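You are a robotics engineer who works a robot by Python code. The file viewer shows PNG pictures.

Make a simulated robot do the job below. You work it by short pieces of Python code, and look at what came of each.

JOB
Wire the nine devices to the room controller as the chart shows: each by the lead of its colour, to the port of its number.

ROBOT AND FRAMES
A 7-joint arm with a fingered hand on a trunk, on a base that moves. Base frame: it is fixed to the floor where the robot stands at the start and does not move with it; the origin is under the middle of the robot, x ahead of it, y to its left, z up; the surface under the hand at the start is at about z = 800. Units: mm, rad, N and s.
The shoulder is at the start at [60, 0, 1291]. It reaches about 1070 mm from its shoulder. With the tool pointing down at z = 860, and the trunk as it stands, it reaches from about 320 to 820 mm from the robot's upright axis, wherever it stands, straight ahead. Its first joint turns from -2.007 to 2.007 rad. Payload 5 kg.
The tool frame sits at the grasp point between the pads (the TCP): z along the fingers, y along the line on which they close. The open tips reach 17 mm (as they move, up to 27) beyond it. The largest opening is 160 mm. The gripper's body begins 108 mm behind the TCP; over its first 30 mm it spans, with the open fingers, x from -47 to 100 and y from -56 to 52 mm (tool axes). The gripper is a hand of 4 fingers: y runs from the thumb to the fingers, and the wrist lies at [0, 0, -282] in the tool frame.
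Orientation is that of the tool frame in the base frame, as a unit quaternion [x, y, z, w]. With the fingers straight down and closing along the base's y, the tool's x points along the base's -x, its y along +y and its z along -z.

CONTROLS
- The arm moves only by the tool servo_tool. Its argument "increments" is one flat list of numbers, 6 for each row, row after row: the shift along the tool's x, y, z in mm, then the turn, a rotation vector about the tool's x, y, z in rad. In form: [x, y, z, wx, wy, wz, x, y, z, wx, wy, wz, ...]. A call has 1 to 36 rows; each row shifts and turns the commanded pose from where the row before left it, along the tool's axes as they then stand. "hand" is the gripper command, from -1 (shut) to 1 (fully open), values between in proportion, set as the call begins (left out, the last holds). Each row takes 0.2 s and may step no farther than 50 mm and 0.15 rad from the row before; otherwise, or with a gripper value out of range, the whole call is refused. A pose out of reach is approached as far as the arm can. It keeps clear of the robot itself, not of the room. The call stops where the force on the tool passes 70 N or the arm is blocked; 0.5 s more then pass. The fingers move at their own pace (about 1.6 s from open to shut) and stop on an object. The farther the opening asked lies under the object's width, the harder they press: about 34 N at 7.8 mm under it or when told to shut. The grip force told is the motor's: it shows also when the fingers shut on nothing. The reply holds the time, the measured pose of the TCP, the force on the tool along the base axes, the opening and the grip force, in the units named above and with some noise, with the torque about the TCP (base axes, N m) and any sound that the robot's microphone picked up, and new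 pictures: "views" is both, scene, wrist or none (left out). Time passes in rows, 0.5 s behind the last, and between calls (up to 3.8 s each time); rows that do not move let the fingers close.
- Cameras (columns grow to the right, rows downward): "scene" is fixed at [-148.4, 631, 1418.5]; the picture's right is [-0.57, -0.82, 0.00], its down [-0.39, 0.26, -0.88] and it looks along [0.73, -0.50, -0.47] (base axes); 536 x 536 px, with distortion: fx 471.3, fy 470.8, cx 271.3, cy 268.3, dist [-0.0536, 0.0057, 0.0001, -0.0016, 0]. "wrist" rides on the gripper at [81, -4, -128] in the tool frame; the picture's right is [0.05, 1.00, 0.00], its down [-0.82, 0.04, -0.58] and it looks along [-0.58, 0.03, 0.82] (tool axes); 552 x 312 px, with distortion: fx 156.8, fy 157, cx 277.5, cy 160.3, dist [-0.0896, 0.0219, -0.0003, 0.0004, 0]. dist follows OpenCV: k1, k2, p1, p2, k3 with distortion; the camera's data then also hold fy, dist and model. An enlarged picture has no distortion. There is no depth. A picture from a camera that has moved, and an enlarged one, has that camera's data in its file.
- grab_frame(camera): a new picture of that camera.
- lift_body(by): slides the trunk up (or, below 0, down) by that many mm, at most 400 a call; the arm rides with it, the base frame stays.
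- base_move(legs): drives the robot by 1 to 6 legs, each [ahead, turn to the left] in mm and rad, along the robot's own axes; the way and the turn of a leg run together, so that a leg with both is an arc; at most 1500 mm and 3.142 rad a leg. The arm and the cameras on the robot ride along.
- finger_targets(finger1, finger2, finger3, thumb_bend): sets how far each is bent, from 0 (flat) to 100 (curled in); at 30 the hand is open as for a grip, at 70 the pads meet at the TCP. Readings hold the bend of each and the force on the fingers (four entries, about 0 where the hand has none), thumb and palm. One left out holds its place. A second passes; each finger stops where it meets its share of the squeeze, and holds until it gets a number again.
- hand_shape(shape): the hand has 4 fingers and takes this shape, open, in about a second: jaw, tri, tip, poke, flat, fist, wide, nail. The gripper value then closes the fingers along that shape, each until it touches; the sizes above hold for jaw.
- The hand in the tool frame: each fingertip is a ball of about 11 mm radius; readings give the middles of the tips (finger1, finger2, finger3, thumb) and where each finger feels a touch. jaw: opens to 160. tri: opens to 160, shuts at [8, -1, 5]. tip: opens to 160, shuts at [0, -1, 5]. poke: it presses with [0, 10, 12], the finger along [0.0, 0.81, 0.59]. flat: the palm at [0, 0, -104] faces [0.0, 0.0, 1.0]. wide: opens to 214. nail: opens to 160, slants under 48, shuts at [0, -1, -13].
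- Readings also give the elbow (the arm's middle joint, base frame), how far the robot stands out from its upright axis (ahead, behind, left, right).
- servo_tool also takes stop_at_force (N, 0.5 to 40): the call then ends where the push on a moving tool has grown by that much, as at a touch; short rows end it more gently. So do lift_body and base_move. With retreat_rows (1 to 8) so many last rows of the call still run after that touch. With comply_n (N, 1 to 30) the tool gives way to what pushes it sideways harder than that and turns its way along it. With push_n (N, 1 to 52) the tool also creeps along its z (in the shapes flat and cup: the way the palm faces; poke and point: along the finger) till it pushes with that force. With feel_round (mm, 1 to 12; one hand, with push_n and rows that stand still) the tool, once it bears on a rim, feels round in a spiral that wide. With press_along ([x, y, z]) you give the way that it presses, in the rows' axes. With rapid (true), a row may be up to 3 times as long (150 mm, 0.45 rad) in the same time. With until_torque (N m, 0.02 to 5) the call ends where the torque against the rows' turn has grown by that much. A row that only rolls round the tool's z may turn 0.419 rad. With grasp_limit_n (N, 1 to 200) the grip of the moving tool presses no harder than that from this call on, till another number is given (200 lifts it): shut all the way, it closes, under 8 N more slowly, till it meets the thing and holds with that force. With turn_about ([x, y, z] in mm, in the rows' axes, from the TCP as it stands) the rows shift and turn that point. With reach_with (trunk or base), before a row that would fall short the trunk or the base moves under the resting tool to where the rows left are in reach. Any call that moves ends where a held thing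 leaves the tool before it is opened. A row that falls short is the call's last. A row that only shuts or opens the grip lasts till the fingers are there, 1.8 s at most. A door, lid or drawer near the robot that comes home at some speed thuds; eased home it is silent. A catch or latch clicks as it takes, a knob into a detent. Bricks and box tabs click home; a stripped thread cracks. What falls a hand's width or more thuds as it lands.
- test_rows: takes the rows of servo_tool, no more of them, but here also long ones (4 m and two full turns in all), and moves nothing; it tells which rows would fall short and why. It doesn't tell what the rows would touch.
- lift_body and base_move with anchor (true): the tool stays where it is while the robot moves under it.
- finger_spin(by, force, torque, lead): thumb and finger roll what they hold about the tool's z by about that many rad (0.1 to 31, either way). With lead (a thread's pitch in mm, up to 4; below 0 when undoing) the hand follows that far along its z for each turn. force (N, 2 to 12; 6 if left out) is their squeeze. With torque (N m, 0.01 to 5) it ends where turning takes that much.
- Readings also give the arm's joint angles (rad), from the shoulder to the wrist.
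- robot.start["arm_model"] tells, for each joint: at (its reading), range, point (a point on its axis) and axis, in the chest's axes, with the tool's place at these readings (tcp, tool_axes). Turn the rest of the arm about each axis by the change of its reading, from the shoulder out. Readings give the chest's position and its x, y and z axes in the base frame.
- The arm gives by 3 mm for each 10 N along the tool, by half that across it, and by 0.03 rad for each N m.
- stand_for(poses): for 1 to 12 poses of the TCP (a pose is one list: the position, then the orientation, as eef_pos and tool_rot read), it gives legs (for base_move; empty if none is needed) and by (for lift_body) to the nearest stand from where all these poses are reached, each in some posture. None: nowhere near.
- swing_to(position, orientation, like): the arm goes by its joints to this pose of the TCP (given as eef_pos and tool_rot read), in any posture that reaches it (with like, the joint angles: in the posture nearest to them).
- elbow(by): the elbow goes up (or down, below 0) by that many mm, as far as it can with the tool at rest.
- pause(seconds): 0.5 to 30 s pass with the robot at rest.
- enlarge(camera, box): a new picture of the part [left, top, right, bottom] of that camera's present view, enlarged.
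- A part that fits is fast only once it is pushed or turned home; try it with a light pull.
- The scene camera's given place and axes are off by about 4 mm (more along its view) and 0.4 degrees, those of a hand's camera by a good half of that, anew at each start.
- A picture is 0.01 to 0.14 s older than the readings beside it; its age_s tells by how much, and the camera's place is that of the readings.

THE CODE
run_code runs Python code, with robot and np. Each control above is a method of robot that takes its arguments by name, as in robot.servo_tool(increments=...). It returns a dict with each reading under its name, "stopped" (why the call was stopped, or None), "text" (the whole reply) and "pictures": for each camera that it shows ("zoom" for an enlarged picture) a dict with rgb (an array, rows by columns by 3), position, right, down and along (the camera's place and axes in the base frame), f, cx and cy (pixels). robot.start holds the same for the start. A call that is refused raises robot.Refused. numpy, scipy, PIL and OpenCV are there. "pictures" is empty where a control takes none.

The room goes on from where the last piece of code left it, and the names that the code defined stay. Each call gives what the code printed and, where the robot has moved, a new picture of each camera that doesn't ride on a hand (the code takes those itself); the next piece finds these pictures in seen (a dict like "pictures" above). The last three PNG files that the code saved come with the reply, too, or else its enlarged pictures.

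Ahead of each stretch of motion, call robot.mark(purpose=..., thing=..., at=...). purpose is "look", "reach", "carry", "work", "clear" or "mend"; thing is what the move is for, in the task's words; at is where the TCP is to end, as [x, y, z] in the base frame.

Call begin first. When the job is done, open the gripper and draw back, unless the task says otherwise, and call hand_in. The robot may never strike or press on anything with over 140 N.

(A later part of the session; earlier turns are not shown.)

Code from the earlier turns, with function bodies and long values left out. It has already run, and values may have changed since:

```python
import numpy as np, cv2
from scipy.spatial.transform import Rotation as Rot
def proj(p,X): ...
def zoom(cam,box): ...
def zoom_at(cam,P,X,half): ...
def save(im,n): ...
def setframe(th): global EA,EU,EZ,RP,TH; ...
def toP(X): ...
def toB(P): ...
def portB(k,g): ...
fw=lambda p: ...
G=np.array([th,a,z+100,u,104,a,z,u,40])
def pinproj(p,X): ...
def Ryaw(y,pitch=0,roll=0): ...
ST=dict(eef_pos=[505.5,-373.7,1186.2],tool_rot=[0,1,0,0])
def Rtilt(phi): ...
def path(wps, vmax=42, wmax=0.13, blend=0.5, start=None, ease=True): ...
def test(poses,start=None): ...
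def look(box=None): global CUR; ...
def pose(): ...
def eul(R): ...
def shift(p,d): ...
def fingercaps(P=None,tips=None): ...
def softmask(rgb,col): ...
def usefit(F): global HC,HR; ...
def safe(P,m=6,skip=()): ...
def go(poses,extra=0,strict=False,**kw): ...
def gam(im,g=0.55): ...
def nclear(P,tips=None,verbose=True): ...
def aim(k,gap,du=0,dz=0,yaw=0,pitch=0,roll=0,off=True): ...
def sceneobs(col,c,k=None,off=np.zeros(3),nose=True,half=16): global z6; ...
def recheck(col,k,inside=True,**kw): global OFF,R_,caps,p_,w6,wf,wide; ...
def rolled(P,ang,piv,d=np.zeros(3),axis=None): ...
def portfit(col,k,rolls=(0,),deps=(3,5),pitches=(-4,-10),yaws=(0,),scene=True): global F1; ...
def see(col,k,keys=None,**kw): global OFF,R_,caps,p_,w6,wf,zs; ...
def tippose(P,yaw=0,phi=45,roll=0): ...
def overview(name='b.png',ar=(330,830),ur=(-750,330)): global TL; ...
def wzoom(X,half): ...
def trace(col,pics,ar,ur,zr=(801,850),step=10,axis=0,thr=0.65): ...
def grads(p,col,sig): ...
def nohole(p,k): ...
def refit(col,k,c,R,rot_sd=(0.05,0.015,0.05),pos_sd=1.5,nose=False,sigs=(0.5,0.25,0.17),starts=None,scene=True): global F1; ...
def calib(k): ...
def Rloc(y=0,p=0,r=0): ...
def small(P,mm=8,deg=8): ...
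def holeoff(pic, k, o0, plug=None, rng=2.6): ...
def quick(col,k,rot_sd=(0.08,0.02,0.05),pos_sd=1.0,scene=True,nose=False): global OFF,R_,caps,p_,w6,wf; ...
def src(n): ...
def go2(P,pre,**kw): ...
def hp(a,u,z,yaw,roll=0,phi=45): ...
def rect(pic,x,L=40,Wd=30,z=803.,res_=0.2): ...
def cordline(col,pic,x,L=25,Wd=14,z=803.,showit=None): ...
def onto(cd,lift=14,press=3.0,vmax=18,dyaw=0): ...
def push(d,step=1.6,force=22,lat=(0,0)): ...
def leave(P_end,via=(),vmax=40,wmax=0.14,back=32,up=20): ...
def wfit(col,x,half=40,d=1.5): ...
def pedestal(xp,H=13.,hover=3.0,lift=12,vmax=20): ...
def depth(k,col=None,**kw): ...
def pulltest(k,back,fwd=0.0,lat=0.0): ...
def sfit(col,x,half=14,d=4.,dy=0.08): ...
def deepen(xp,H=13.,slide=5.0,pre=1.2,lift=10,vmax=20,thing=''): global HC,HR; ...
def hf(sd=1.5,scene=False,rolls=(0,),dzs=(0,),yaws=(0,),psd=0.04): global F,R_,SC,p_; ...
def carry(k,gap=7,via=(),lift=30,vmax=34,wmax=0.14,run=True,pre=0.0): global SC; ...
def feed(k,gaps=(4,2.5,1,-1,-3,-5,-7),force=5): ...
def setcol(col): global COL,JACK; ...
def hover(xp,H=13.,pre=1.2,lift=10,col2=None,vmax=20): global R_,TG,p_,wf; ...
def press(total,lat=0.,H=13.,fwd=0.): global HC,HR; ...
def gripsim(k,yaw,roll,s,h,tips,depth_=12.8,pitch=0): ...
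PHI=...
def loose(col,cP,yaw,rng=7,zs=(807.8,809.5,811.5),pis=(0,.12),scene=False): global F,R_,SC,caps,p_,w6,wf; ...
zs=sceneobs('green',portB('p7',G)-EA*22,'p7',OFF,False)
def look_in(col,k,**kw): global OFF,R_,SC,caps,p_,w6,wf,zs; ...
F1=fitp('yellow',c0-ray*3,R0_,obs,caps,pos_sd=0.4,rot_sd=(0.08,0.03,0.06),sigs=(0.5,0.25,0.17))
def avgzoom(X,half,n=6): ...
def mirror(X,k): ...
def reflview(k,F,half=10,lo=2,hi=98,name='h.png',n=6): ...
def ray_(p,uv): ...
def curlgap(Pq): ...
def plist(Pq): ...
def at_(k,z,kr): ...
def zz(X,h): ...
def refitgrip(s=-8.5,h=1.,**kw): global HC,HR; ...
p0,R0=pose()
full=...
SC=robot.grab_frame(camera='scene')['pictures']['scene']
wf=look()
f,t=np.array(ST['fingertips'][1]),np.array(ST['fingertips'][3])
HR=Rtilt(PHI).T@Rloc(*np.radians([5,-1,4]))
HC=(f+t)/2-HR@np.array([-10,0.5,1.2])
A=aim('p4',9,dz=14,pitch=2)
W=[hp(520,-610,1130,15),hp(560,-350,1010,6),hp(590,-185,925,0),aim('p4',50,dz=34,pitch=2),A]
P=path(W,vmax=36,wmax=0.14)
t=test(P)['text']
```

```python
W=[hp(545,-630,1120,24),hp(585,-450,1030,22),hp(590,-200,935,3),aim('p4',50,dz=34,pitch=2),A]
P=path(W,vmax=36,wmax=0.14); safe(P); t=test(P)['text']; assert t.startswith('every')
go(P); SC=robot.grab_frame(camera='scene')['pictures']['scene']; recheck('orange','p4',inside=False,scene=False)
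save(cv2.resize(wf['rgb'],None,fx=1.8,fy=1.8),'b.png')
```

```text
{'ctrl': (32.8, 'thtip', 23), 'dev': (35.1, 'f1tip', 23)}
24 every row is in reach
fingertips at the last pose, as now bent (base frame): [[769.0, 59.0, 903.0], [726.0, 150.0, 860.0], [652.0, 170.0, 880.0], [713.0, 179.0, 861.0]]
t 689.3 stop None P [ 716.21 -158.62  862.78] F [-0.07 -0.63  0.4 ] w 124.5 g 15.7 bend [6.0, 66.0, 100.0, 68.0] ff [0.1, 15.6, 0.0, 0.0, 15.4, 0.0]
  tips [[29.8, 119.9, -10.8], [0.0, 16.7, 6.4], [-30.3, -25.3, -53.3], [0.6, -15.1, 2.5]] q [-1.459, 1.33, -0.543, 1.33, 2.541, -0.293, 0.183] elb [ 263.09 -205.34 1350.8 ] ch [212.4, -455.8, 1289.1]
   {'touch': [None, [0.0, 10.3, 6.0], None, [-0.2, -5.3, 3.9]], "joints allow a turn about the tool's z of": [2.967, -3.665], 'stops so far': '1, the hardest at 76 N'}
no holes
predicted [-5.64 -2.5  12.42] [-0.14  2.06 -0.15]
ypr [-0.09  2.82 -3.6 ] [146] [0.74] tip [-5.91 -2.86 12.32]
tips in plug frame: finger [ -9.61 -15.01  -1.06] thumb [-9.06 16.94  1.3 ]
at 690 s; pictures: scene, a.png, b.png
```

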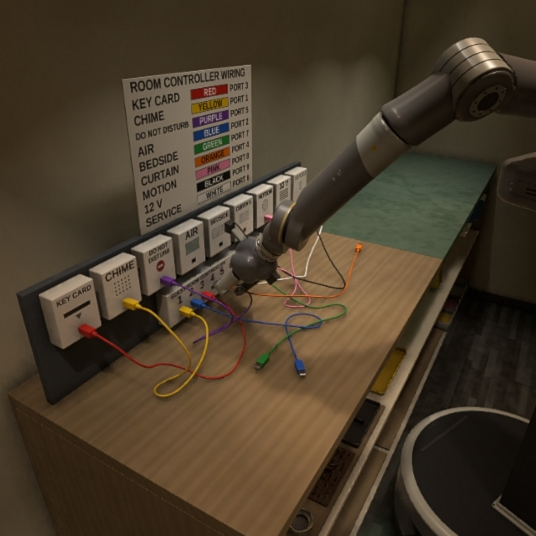

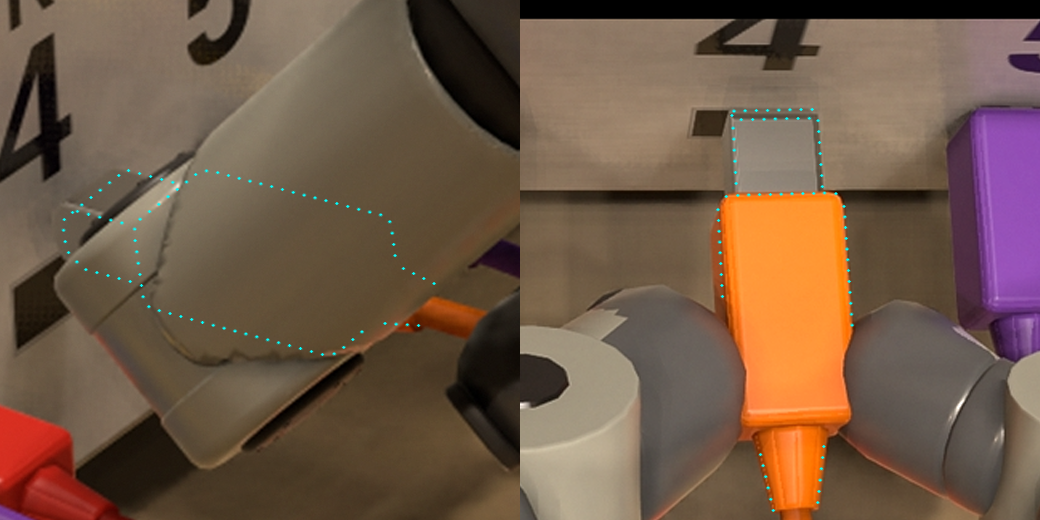

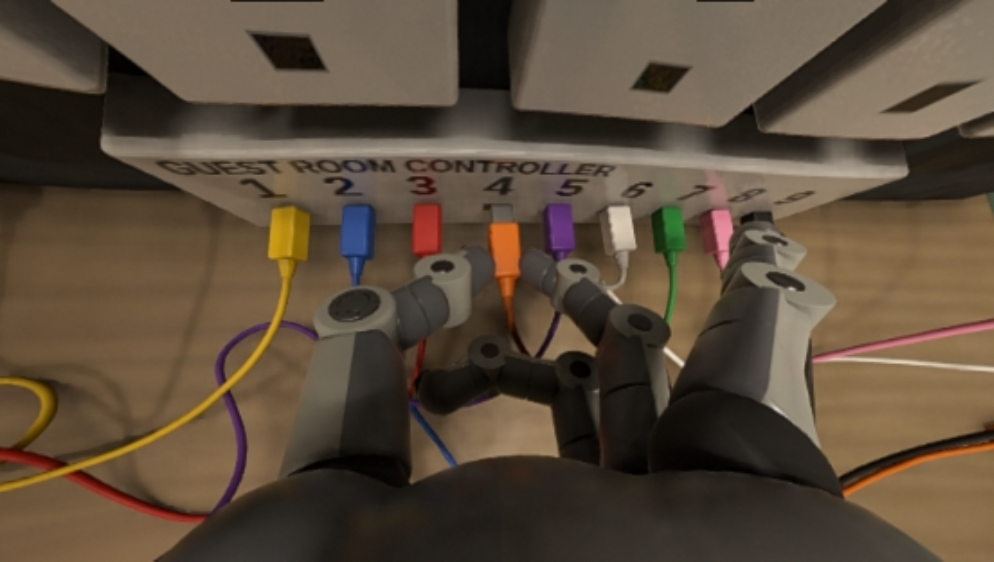

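```python
wf=look(); p_,R_=pose(); w6=wzoom(p_+R_@HC+EA*6,56); pic=fw(w6)
for st in ([0,0,0],[0,2,0],[-2,2,0],[2,2,0],[0,-2,0]):
    o,s,X=holeoff(pic,'p4',toB(st),(p_+R_@HC,R_@HR))
u_,v_=proj(wf,p_+R_@HC); z=zoom('wrist',[u_-46,v_-30,u_+46,v_+22]); save(cv2.resize(z['rgb'],None,fx=1.8,fy=1.8),'b.png')
```

```text
hole edges 13.9 off [1.87 0.6  0.75]
hole edges 13.9 off [1.78 0.62 0.96]
hole edges 14.0 off [1.47 0.69 1.7 ]
hole edges 13.9 off [2.09 0.56 0.22]
hole edges 13.9 off [1.96 0.59 0.54]
at 690 s; pictures: b.png
```

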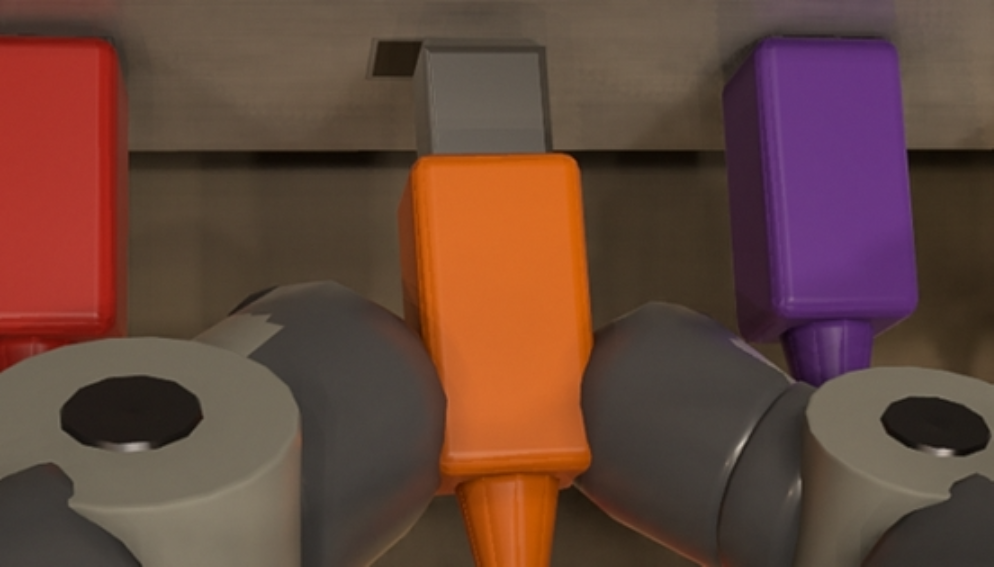

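```python
OFF=toB([1.8,0.6,0.8]); caps=fingercaps((p_+OFF,R_))
for ro in (-.04,0.02,0.08,0.14):
    refit('orange','p4',p_+R_@HC+OFF,R_@HR@Rot.from_rotvec([ro,0,0]).as_matrix(),rot_sd=(0.08,0.025,0.06),pos_sd=1.2,sigs=(0.6,0.3,0.17),scene=False); print(ro,round(F1['cost'],1))
    if ro==0.08: Fk=F1
F1=Fk; refit('orange','p4',Fk['c'],Fk['R'],rot_sd=(0.05,0.02,0.05),pos_sd=1.0,sigs=(0.3,0.17),scene=False)
```

```text
ypr [-0.09  2.54 -4.05] [146] [0.72] tip [-4.77 -2.78 13.17]
tips in plug frame: finger [ -9.66 -14.97  -0.99] thumb [-9.11 16.96  1.61]
-0.04 -52.7
ypr [ 0.27  2.3  -0.49] [143] [0.71] tip [-4.94 -2.34 13.71]
tips in plug frame: finger [ -9.57 -15.2   -0.45] thumb [-8.81 16.83  0.17]
0.02 -50.5
ypr [0.3  2.36 0.01] [143] [0.7] tip [-4.89 -2.34 13.54]
tips in plug frame: finger [ -9.63 -15.19  -0.19] thumb [-8.86 16.84  0.16]
0.08 -49.6
ypr [0.35 2.42 0.21] [143] [0.7] tip [-4.83 -2.33 13.39]
tips in plug frame: finger [ -9.71 -15.16  -0.03] thumb [-8.91 16.87  0.21]
0.14 -48.6
ypr [ 0.24  2.54 -0.77] [143] [0.71] tip [-4.94 -2.37 13.61]
tips in plug frame: finger [ -9.56 -15.19  -0.59] thumb [-8.82 16.83  0.2 ]
at 690 s; pictures: a.png
```

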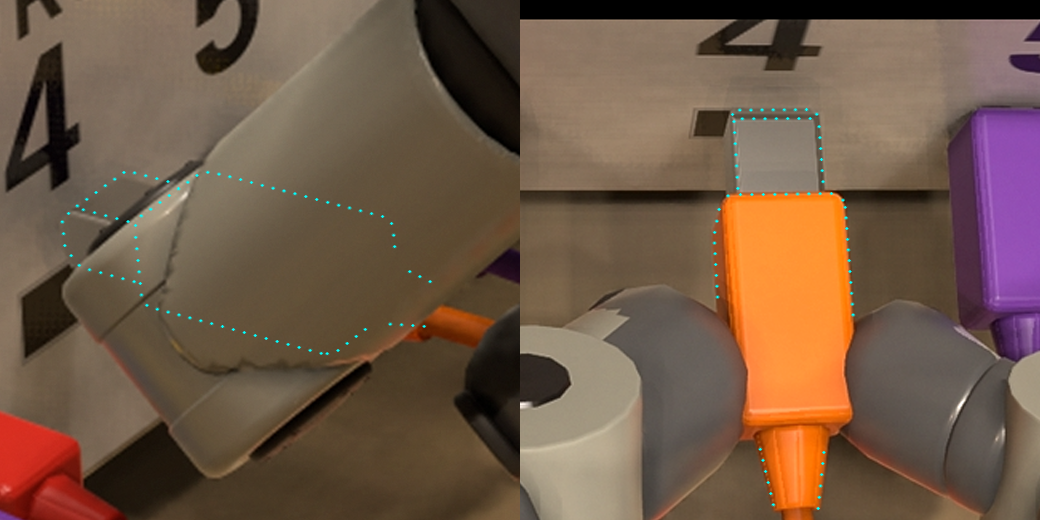

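```python
usefit(F1); print(eul(Ryaw(0)@Rtilt(PHI)@HR))
for y_,pi,ro in ((0,0,0),(0,3,0),(2,3,0),(2,3,2),(3,3,2),(2,4,3)):
    print((y_,pi,ro),[nclear(aim('p4',-d_,yaw=y_,pitch=pi,roll=ro)) for d_ in (3,6)])
```

```text
[ 5.5  -0.26  4.29]
(0, 0, 0) [{'p3': (-2.5, 'tdipB'), 'p5': (4.2, 'flinkB')}, {'p3': (-4.5, 'tdipB'), 'p5': (3.2, 'flinkB')}]
(0, 3, 0) [{'p3': (-1.1, 'tdipB'), 'p5': (5.2, 'flinkB')}, {'p3': (-3.0, 'tdipB'), 'p5': (4.2, 'flink')}]
(2, 3, 0) [{'p3': (0.3, 'tdipB'), 'p5': (3.7, 'flinkB')}, {'p3': (-1.5, 'tdipB'), 'p5': (2.6, 'flink')}]
(2, 3, 2) [{'p3': (1.2, 'tdipB'), 'p5': (3.1, 'flinkB')}, {'p3': (-0.6, 'tdipB'), 'p5': (2.3, 'flinkB')}]
(3, 3, 2) [{'p3': (1.9, 'tdipB'), 'p5': (2.3, 'flinkB')}, {'p3': (0.1, 'tdipB'), 'p5': (1.6, 'flink')}]
(2, 4, 3) [{'p3': (2.1, 'tdipB'), 'p5': (3.1, 'flinkB')}, {'p3': (0.3, 'tdipB'), 'p5': (2.3, 'flink')}]
at 690 s; pictures: none, as the robot has not moved
```

```python
ANG=dict(yaw=2,pitch=3,roll=1.5)
robot.mark(purpose='work',thing='orange plug into port 4',at=[float(v) for v in aim('p4',-5,**ANG)[0]])
r=go(small([aim('p4',4.5,dz=9,**ANG),aim('p4',3.5,dz=3.5,**ANG),aim('p4',3,dz=0.8,**ANG)]),stop_at_force=3)
SC=robot.grab_frame(camera='scene')['pictures']['scene']; e=quick('orange','p4',scene=False,rot_sd=(0.03,0.02,0.04)); print(e)
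```

```text
t 690.8 stop None P [ 720.2  -156.41  850.89] F [ 0.32 -0.26 -0.2 ] w 124.5 g 16.3 bend [6.0, 66.0, 100.0, 68.0] ff [0.1, 15.6, 0.1, 0.0, 15.4, 0.1]
  tips [[29.8, 119.9, -10.8], [0.0, 16.7, 6.4], [-30.3, -25.3, -53.3], [0.6, -15.1, 2.5]] q [-1.44, 1.349, -0.534, 1.33, 2.445, -0.218, 0.248] elb [ 267.76 -205.99 1341.8 ] ch [213.6, -454.1, 1291.3]
   {'touch': [None, [0.0, 9.8, 5.9], None, [-0.7, -5.3, 4.7]], "joints allow a turn about the tool's z of": [3.142, -3.665], 'stops so far': '1, the hardest at 76 N'}
hole edges 27.7 off [-0.28  0.54 -0.11]
ypr [2.37 3.26 1.52] [136] [0.73] tip [-2.97  1.31  0.07]
tips in plug frame: finger [ -9.69 -15.18  -0.5 ] thumb [-8.63 16.84  0.27]
[-2.97  1.31  0.07]
at 691 s; pictures: scene, a.png, h.png
```

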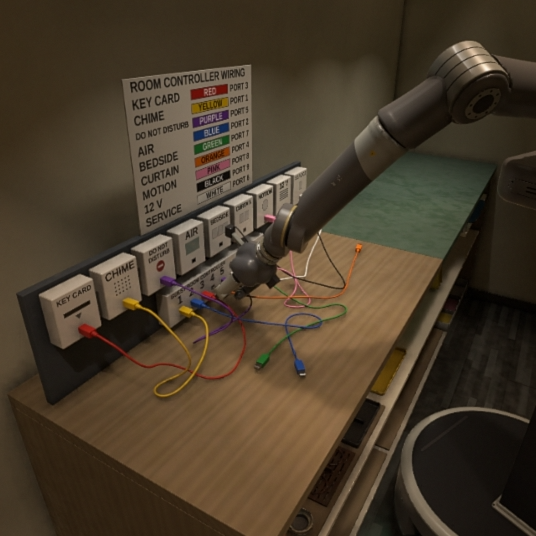

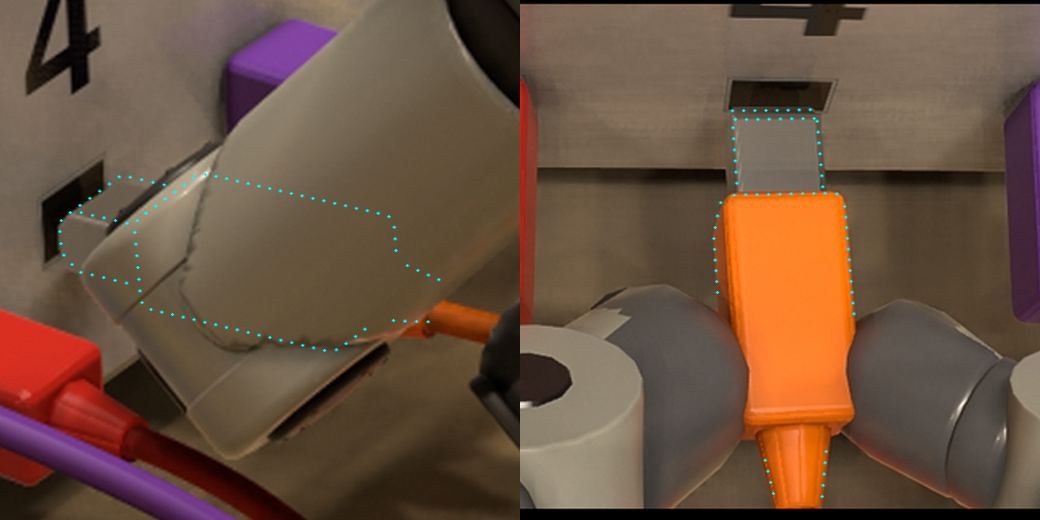

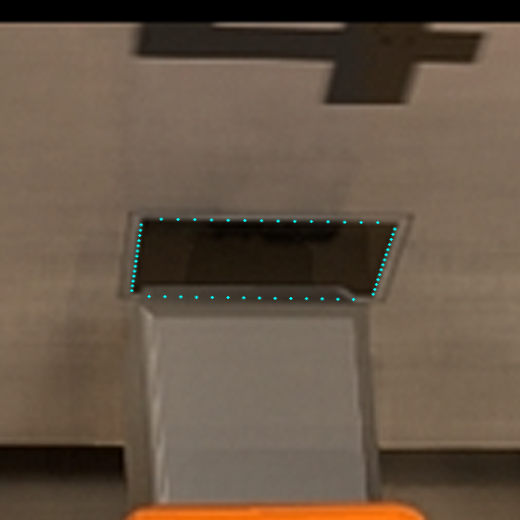

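```python
usefit(F1); p0,R0=pose(); go([(p0+EA*0.9-EU*0.9,R0),(p0+EA*1.8-EU*1.2+EZ*0.2,R0)])
SC=robot.grab_frame(camera='scene')['pictures']['scene']; e=quick('orange','p4',scene=False,rot_sd=(0.03,0.02,0.04)); print(e)
```

```text
t 691.6 stop None P [ 719.63 -157.79  851.27] F [-1.01 -0.96 -0.7 ] w 124.5 g 15.7 bend [6.0, 66.0, 100.0, 68.0] ff [0.1, 15.6, 0.1, 0.1, 15.4, 0.1]
  tips [[29.8, 119.9, -10.8], [0.0, 16.7, 6.4], [-30.3, -25.3, -53.3], [0.6, -15.1, 2.5]] q [-1.438, 1.349, -0.536, 1.33, 2.443, -0.216, 0.246] elb [ 270.27 -206.29 1347.3 ] ch [213.6, -454.1, 1291.3]
   {'touch': [None, [0.4, 8.9, 6.2], None, [0.5, -5.6, 4.3]], "joints allow a turn about the tool's z of": [3.142, -3.665], 'stops so far': '1, the hardest at 76 N'}
hole edges 24.1 off [1.22 0.65 0.54]
ypr [2.37 3.57 1.48] [138] [0.69] tip [-2.    0.05  0.93]
tips in plug frame: finger [ -9.73 -15.18  -0.54] thumb [-8.7  16.84  0.26]
[-2.    0.05  0.93]
at 692 s; pictures: scene, a.png, h.png
```

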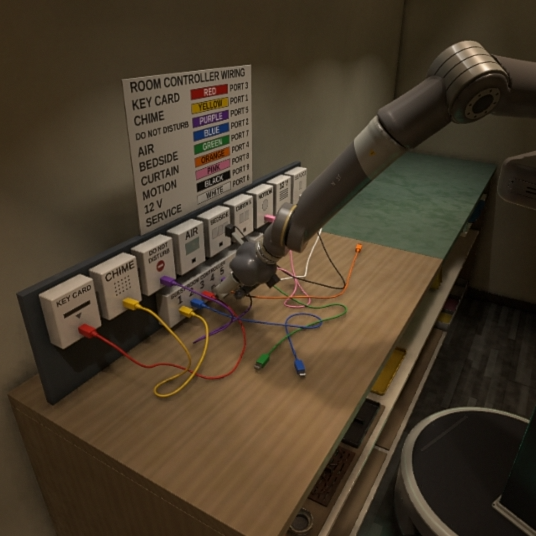

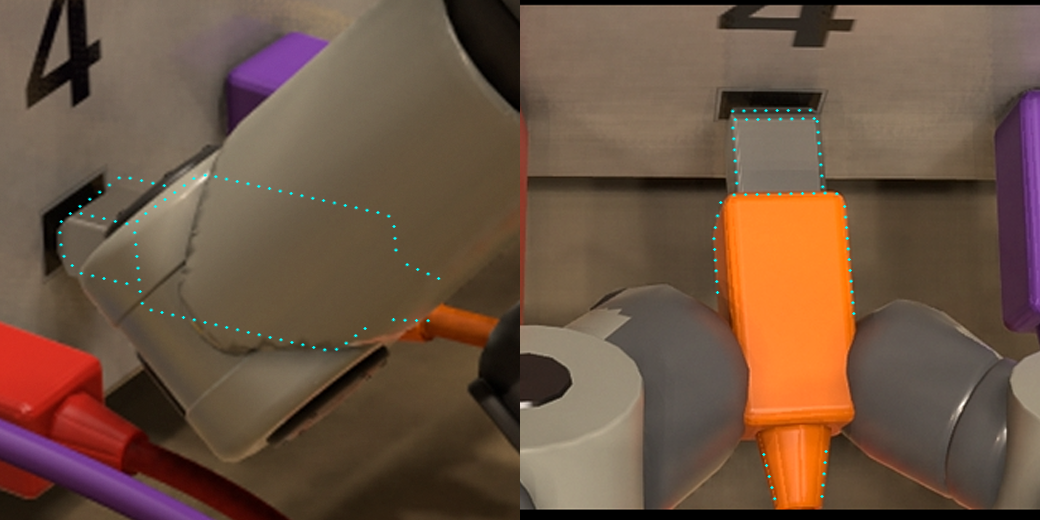

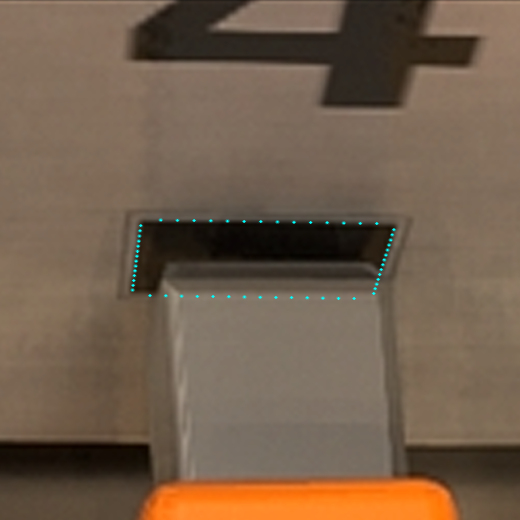

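```python
usefit(F1)
r=push(7.5,step=1.25,force=4,lat=(0.2,0.1)); SC=robot.grab_frame(camera='scene')['pictures']['scene']
def see4(deps=(0,2.5,4,6),pitches=(3,0),yaws=(2,0),rolls=(1,)):
    global wf,p_,R_,caps,w6,zs
    wf=look(); p_,R_=pose(); caps=fingercaps((p_+OFF,R_)); w6=wzoom(portB('p4',G)-EA*20,50); zs=sceneobs('orange',portB('p4',G)-EA*22,'p4',OFF,False); portfit('orange','p4',deps=deps,pitches=pitches,yaws=yaws,rolls=rolls,scene=False)
    u_,v_=proj(wf,portB('p4',G)-EA*20); z=zoom('wrist',[u_-56,v_-30,u_+56,v_+33]); save(cv2.resize(z['rgb'],None,fx=1.8,fy=1.8),'b.png')
    save(gam(zoom_at('scene',SC,portB('p3',G)-EA*25-EU*15,16)['rgb'],0.75),'h.png')
see4()
```

```text
t 693.6 stop stopped in row 6: the force on the tool changed by as much as was asked; the commanded pose now lies on the row's line, as far along as the tool got P [ 725.1  -157.44  851.95] F [-1.39  0.1  -0.3 ] w 123.8 g 15.5 bend [6.0, 66.0, 100.0, 68.0] ff [0.1, 15.8, 0.0, 0.1, 15.5, 0.1]
  tips [[29.8, 119.9, -10.8], [-0.7, 17.4, 7.3], [-30.3, -25.3, -53.3], [0.2, -15.2, 2.2]] q [-1.422, 1.349, -0.522, 1.314, 2.44, -0.229, 0.239] elb [ 275.29 -208.54 1343.5 ] ch [213.5, -454.2, 1291.3]
   {'touch': [None, [0.4, 10.3, 5.7], None, [0.1, -5.2, 4.3]], "joints allow a turn about the tool's z of": [3.142, -3.665], 'stops so far': '1, the hardest at 76 N', 'stopped in row 6': "the force on the tool changed by as much as was asked; the commanded pose now lies on the row's line, as far along as the tool got"}
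ypr [ 2.48 -0.07  0.87] tip [ 4.08 -0.22  0.95] [0.96] [106]
tips in plug frame: finger [-10.37 -15.19   1.25] thumb [-9.58 17.74  3.35]
at 694 s; pictures: scene, a.png, b.png, h.png
```

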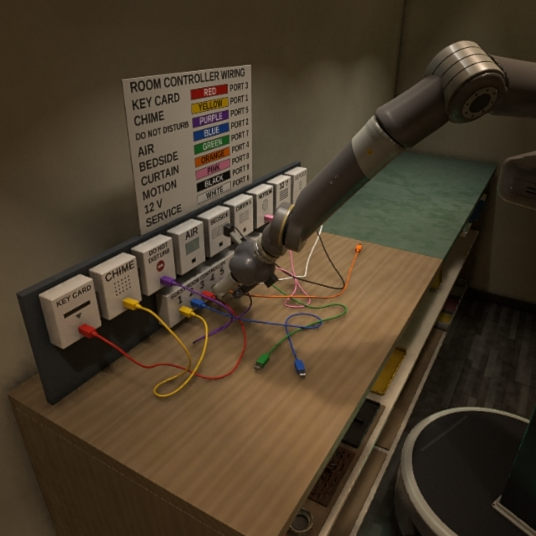

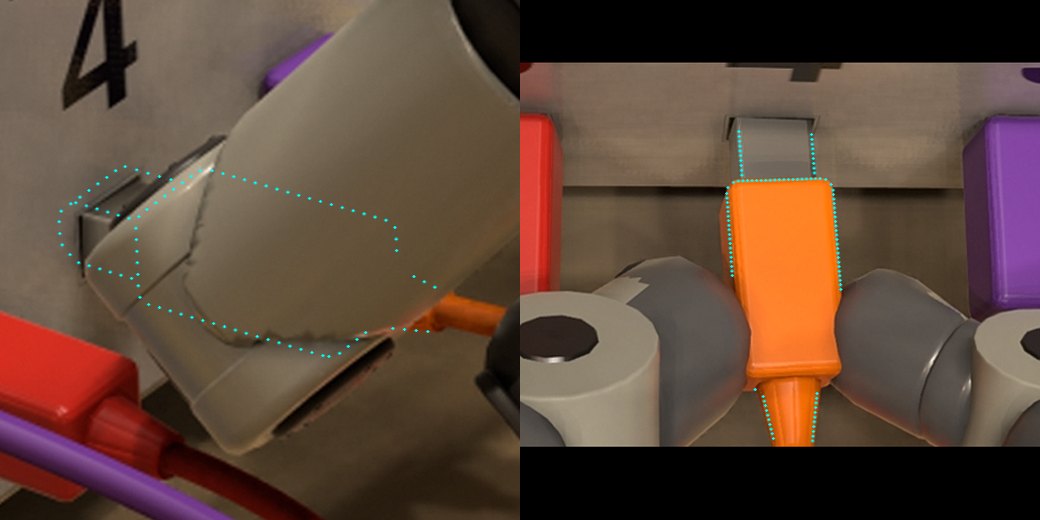

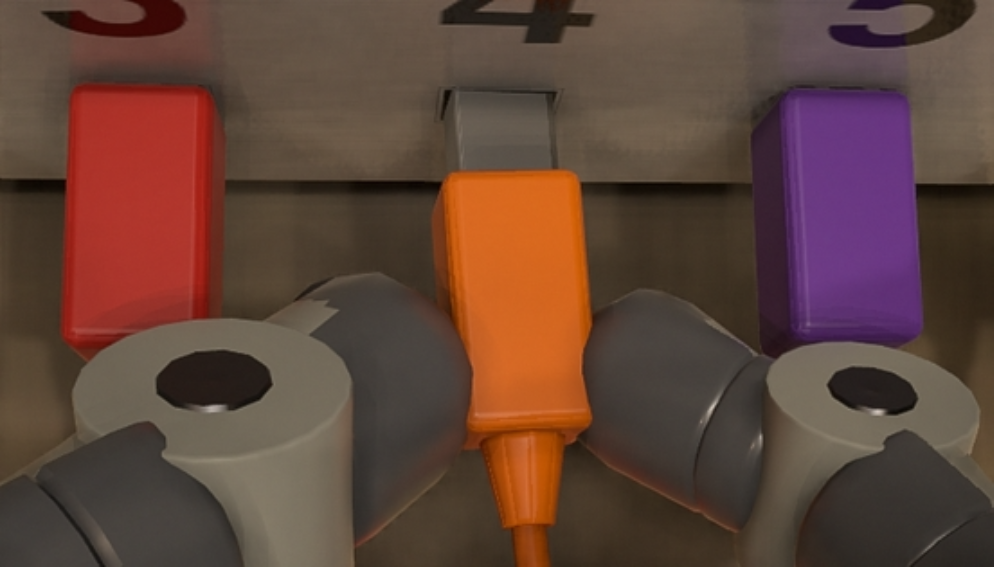

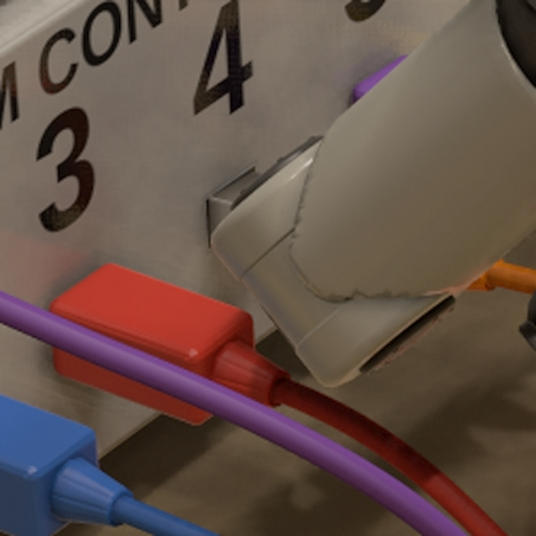

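```python
red0=zoom_at('scene',SC,portB('p3',G)-EA*25-EU*15,16)['rgb'].astype(float)
r=push(5.0,step=1.25,force=7,lat=(0,0.2)); SC=robot.grab_frame(camera='scene')['pictures']['scene']; see4(deps=(4,5.5,7))
```

```text
t 694.9 stop stopped in row 4: the force on the tool changed by as much as was asked; the commanded pose now lies on the row's line, as far along as the tool got P [ 725.25 -157.3   851.95] F [-3.43 -0.71 -0.1 ] w 123.7 g 15.4 bend [6.0, 66.0, 100.0, 68.0] ff [0.0, 15.8, 0.1, 0.0, 15.6, 0.0]
  tips [[29.8, 119.9, -10.8], [-0.7, 17.4, 7.3], [-30.3, -25.3, -53.3], [0.2, -15.2, 2.2]] q [-1.421, 1.349, -0.52, 1.312, 2.438, -0.232, 0.243] elb [ 275.33 -208.23 1345.2 ] ch [213.4, -454.3, 1291.3]
   {'touch': [None, [0.2, 11.5, 5.8], None, [-0.3, -4.7, 3.9]], "joints allow a turn about the tool's z of": [3.142, -3.665], 'stops so far': '1, the hardest at 76 N', 'stopped in row 4': "the force on the tool changed by as much as was asked; the commanded pose now lies on the row's line, as far along as the tool got"}
ypr [2.71 2.95 1.71] tip [3.85 0.11 0.45] [0.97] [103]
tips in plug frame: finger [-10.1  -15.29  -0.03] thumb [-9.3  17.67  1.64]
at 695 s; pictures: scene, a.png, b.png, h.png
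```

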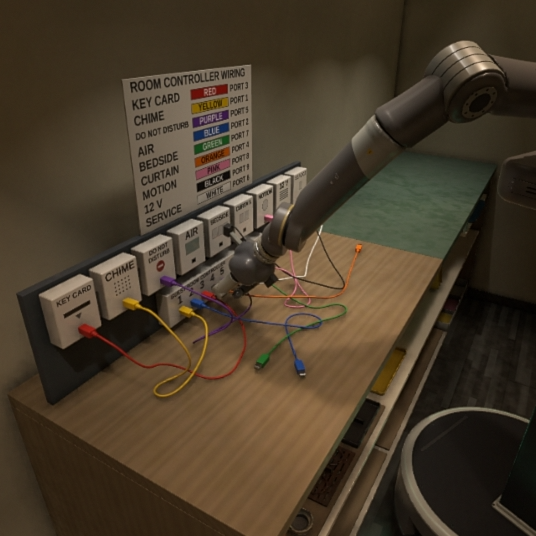

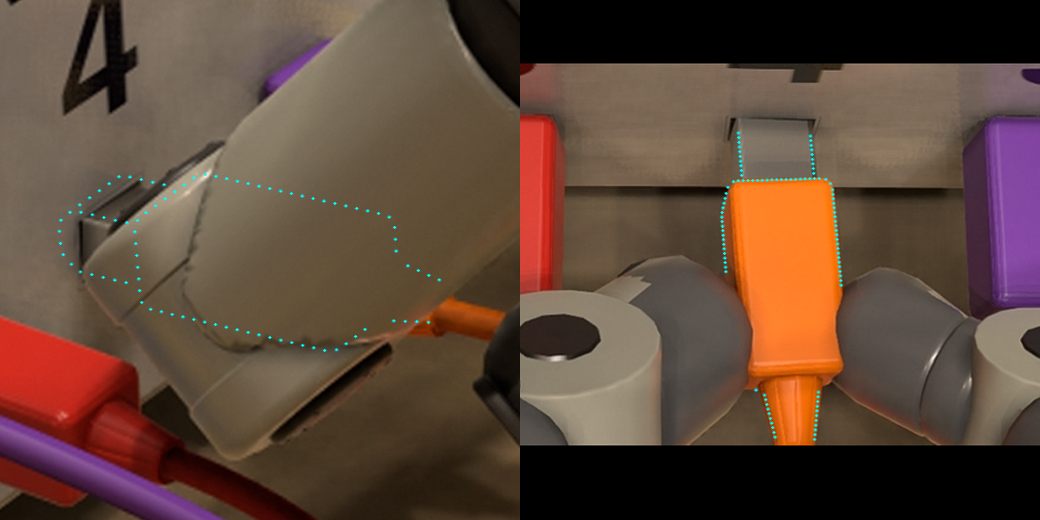

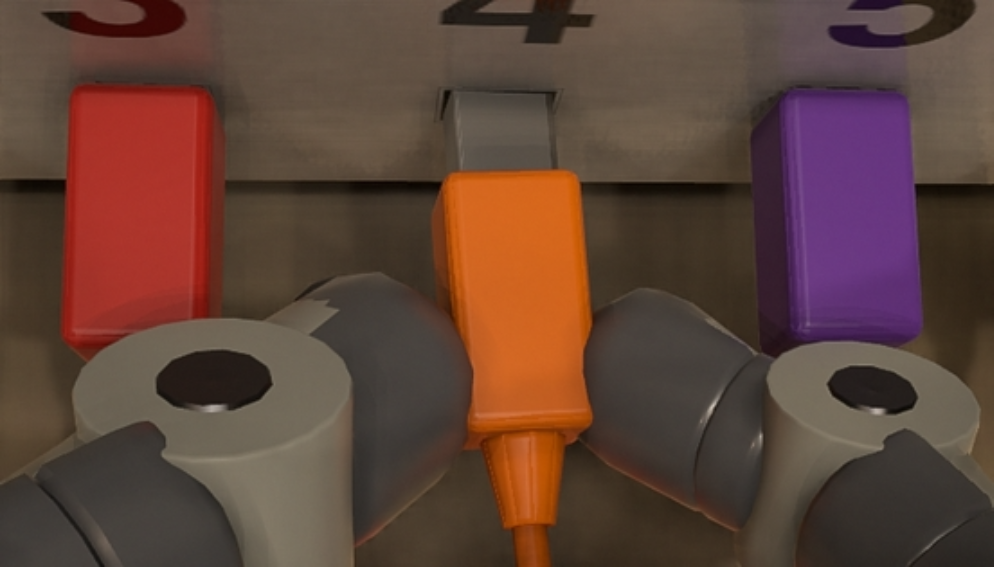

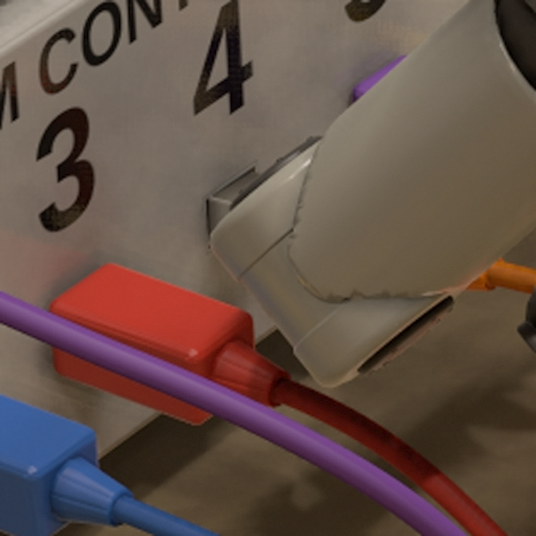

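```python
r=push(5.5,step=1.4,force=10,lat=(0.2,-0.2)); SC=robot.grab_frame(camera='scene')['pictures']['scene']; see4(deps=(4,5.5,7))
red1=zoom_at('scene',SC,portB('p3',G)-EA*25-EU*15,16)['rgb'].astype(float)
def cen(im): m=softmask(im,'red')>0.8; m[:,290:]=False; yy,xx=np.nonzero(m); return xx.mean(),yy.mean()
print(cen(red0),cen(red1))
```

```text
t 695.9 stop None P [ 725.26 -157.02  852.27] F [-10.43  -1.72  -0.1 ] w 123.6 g 16.1 bend [6.0, 66.0, 100.0, 68.0] ff [0.1, 16.4, 0.1, 0.1, 15.5, 0.0]
  tips [[29.8, 119.9, -10.8], [-0.7, 17.4, 7.3], [-30.3, -25.3, -53.3], [-0.5, -14.4, 1.7]] q [-1.408, 1.346, -0.506, 1.306, 2.436, -0.239, 0.236] elb [ 276.32 -210.58 1346.9 ] ch [211.4, -454.2, 1291.7]
   {'touch': [None, [0.4, 11.2, 6.7], None, [0.0, -4.8, 3.4]], "joints allow a turn about the tool's z of": [3.142, -3.665], 'stops so far': '1, the hardest at 76 N'}
ypr [2.84 2.62 0.42] tip [3.26 0.05 0.54] [0.96] [104]
tips in plug frame: finger [ -9.51 -14.87   0.09] thumb [-9.62 17.33  2.41]
(np.float64(166.5122737556561), np.float64(338.00531674208145)) (np.float64(166.85321617663624), np.float64(338.04579249746536))
at 696 s; pictures: scene, a.png, b.png, h.png
```

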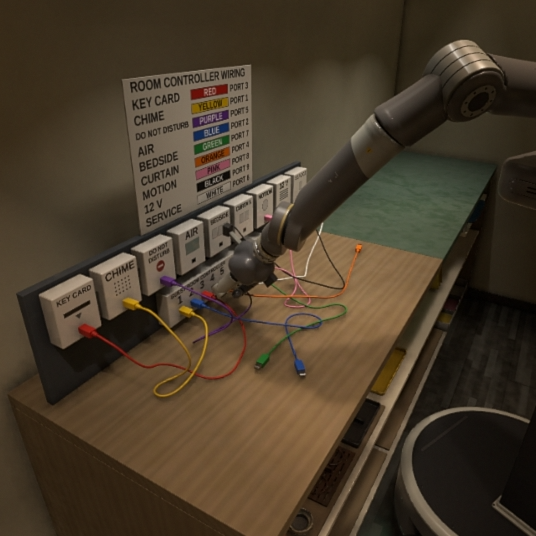

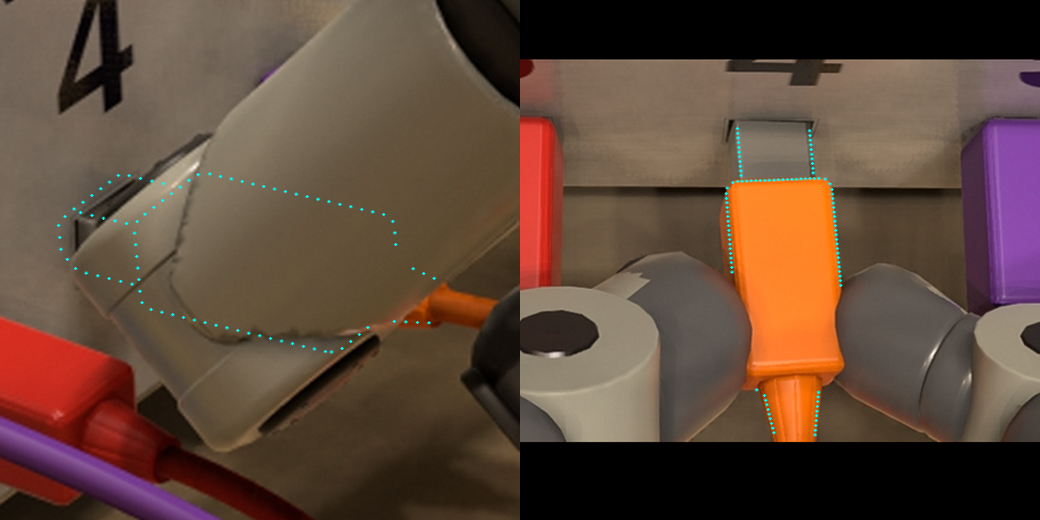

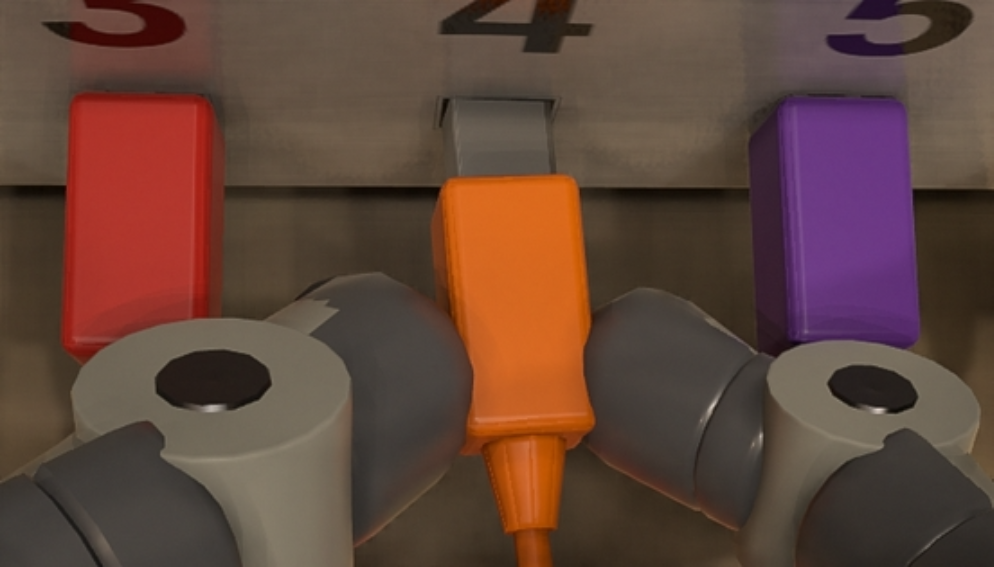

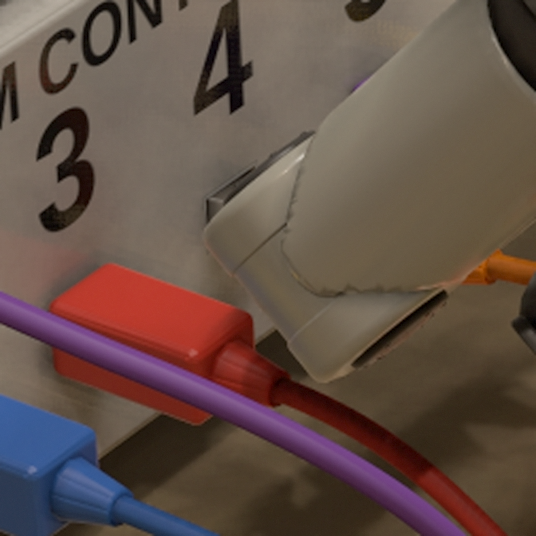

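```python
def gapzoom(k,half=9,n=5,name='a.png'):
    c=portB(k,G); z=shift(avgzoom(c-OFF,46,n),OFF); sc=np.linalg.norm(c-z['position'])/z['f']; uv=pinproj(z,c[None])[0]; h=half/sc; S=1000/(2*h)
    M=np.array([[S,0,500-uv[0]*S],[0,S,220-uv[1]*S]]); im=cv2.warpAffine(z['rgb'],M,(1000,760),flags=cv2.INTER_CUBIC,borderMode=cv2.BORDER_REPLICATE)
    im=np.clip(im*1.6,0,255).astype(np.uint8); save(im,name); return z,M
z,M=gapzoom('p4',11)
zs_=[zoom_at('scene',SC,portB('p4',G)-EA*3,6)['rgb'].astype(np.float32) for _ in range(4)]; save(gam(np.mean(zs_,0).astype(np.uint8),0.7),'b.png')
```

```text
at 696 s; pictures: a.png, b.png
```

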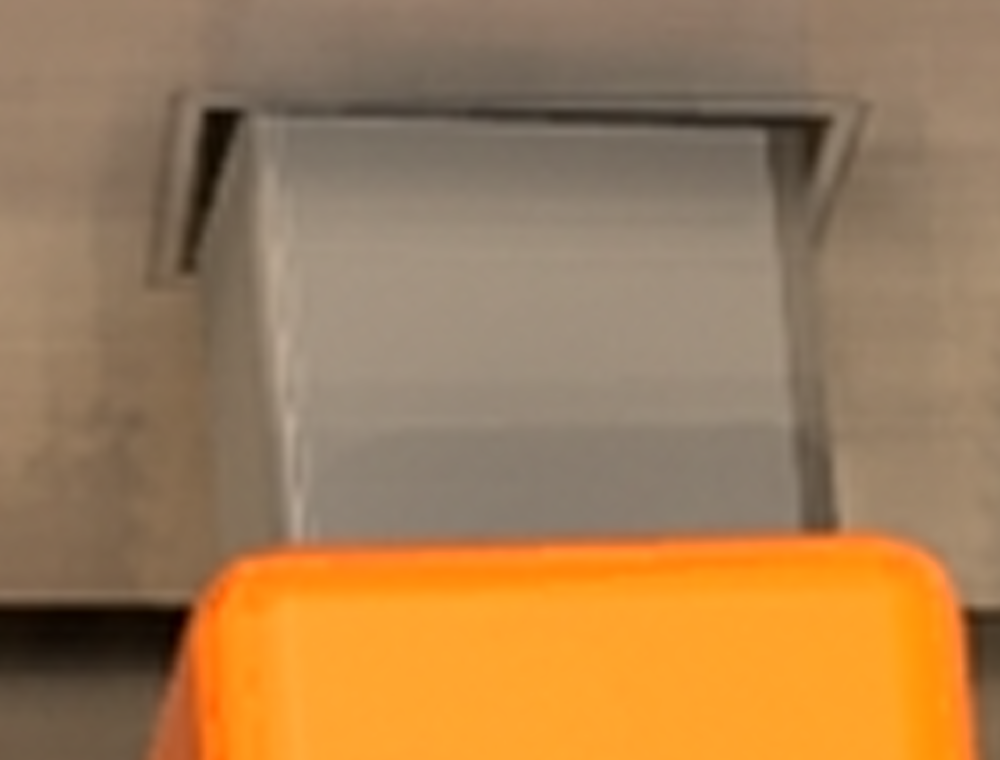

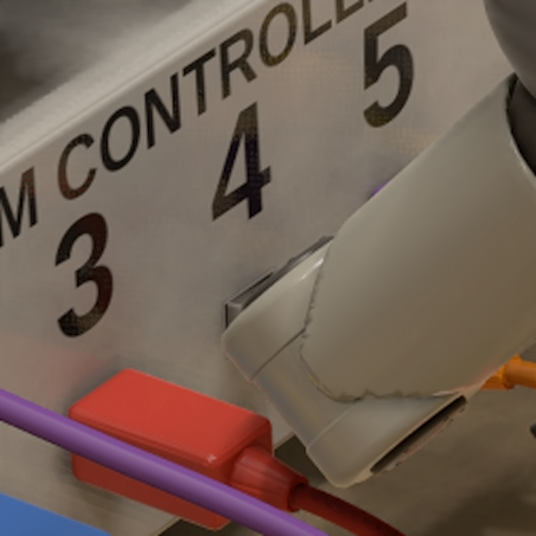

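```python
p0,R0=pose(); piv=portB('p4',G)+EA*1.5-OFF
def tweak(P0,roll=0,yaw=0,pitch=0,d=np.zeros(3)):
    Q=rolled(P0,roll,piv); Q=rolled(Q,yaw,piv,axis=EZ); Q=rolled(Q,pitch,piv,axis=EU); return Q[0]+d,Q[1]
def nc(Q): return nclear((Q[0]+OFF,Q[1]))
print('now',nc((p0,R0)),eul(R0@Rtilt(PHI).T))
for ro,ya,pi in ((-3,0,0),(-3,1.5,0),(-3,2.5,0),(-3,1.5,1)):
    print(ro,ya,pi,[nc(tweak((p0,R0),ro,ya,pi,EA*d_)) for d_ in (0,2.5)])
```

```text
now {'p3': (2.1, 'tdipB'), 'p5': (3.5, 'flink')} [-3.75  3.12 -3.14]
-3 0 0 [{'p3': (0.6, 'tdipB'), 'p5': (4.0, 'flink')}, {'p3': (-0.9, 'tdipB'), 'p5': (2.6, 'flink')}]
-3 1.5 0 [{'p3': (1.7, 'tdipB'), 'p5': (2.9, 'flink')}, {'p3': (0.2, 'tdipB'), 'p5': (1.5, 'flink')}]
-3 2.5 0 [{'p3': (2.4, 'tdipB'), 'p5': (2.2, 'flink')}, {'p3': (0.9, 'tdipB'), 'p5': (0.7, 'flink')}]
-3 1.5 1 [{'p3': (2.2, 'tdipB'), 'p5': (3.0, 'flink')}, {'p3': (0.7, 'tdipB'), 'p5': (1.6, 'flink')}]
at 696 s; pictures: none, as the robot has not moved
```

```python
r=go([tweak((p0,R0),-1.1,0.4,0,-EA*0.8),tweak((p0,R0),-2.2,0.8,0,-EA*1.0),tweak((p0,R0),-3.3,1.2,0,-EA*0.3)])
SC=robot.grab_frame(camera='scene')['pictures']['scene']; see4(deps=(3.5,5,6.5),yaws=(3,)); z,M=gapzoom('p4',11,name='b.png'); print(nc(pose()))
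red1=zoom_at('scene',SC,portB('p3',G)-EA*25-EU*15,16)['rgb'].astype(float); print(cen(red0),cen(red1))
```

```text
t 697.0 stop None P [ 726.91 -162.26  851.89] F [-9.01 -6.7   2.4 ] w 129.5 g 13.1 bend [6.0, 69.0, 100.0, 67.0] ff [0.1, 8.3, 0.0, 0.0, 19.3, 0.0]
  tips [[29.8, 119.9, -10.8], [-0.1, 13.0, 5.8], [-30.3, -25.3, -53.3], [0.7, -20.2, 4.2]] q [-1.401, 1.351, -0.496, 1.286, 2.424, -0.284, 0.211] elb [ 277.33 -211.49 1340.1 ] ch [210.7, -456.3, 1292.2]
   {'touch': [None, [0.4, 5.5, 6.1], None, [1.5, -24.7, 1.8]], "joints allow a turn about the tool's z of": [3.142, -3.665], 'stops so far': '1, the hardest at 76 N'}
ypr [-0.28  3.19 -3.49] tip [ 6.18  0.46 -0.75] [1.15] [108]
tips in plug frame: finger [ -9.81 -18.27   1.34] thumb [-9.16 14.97  1.65]
{'p3': (-2.7, 'tdipB'), 'p5': (2.2, 'flink')}
(np.float64(166.5122737556561), np.float64(338.00531674208145)) (np.float64(154.32078689323345), np.float64(346.0337413971618))
at 697 s; pictures: scene, a.png, h.png, b.png
```

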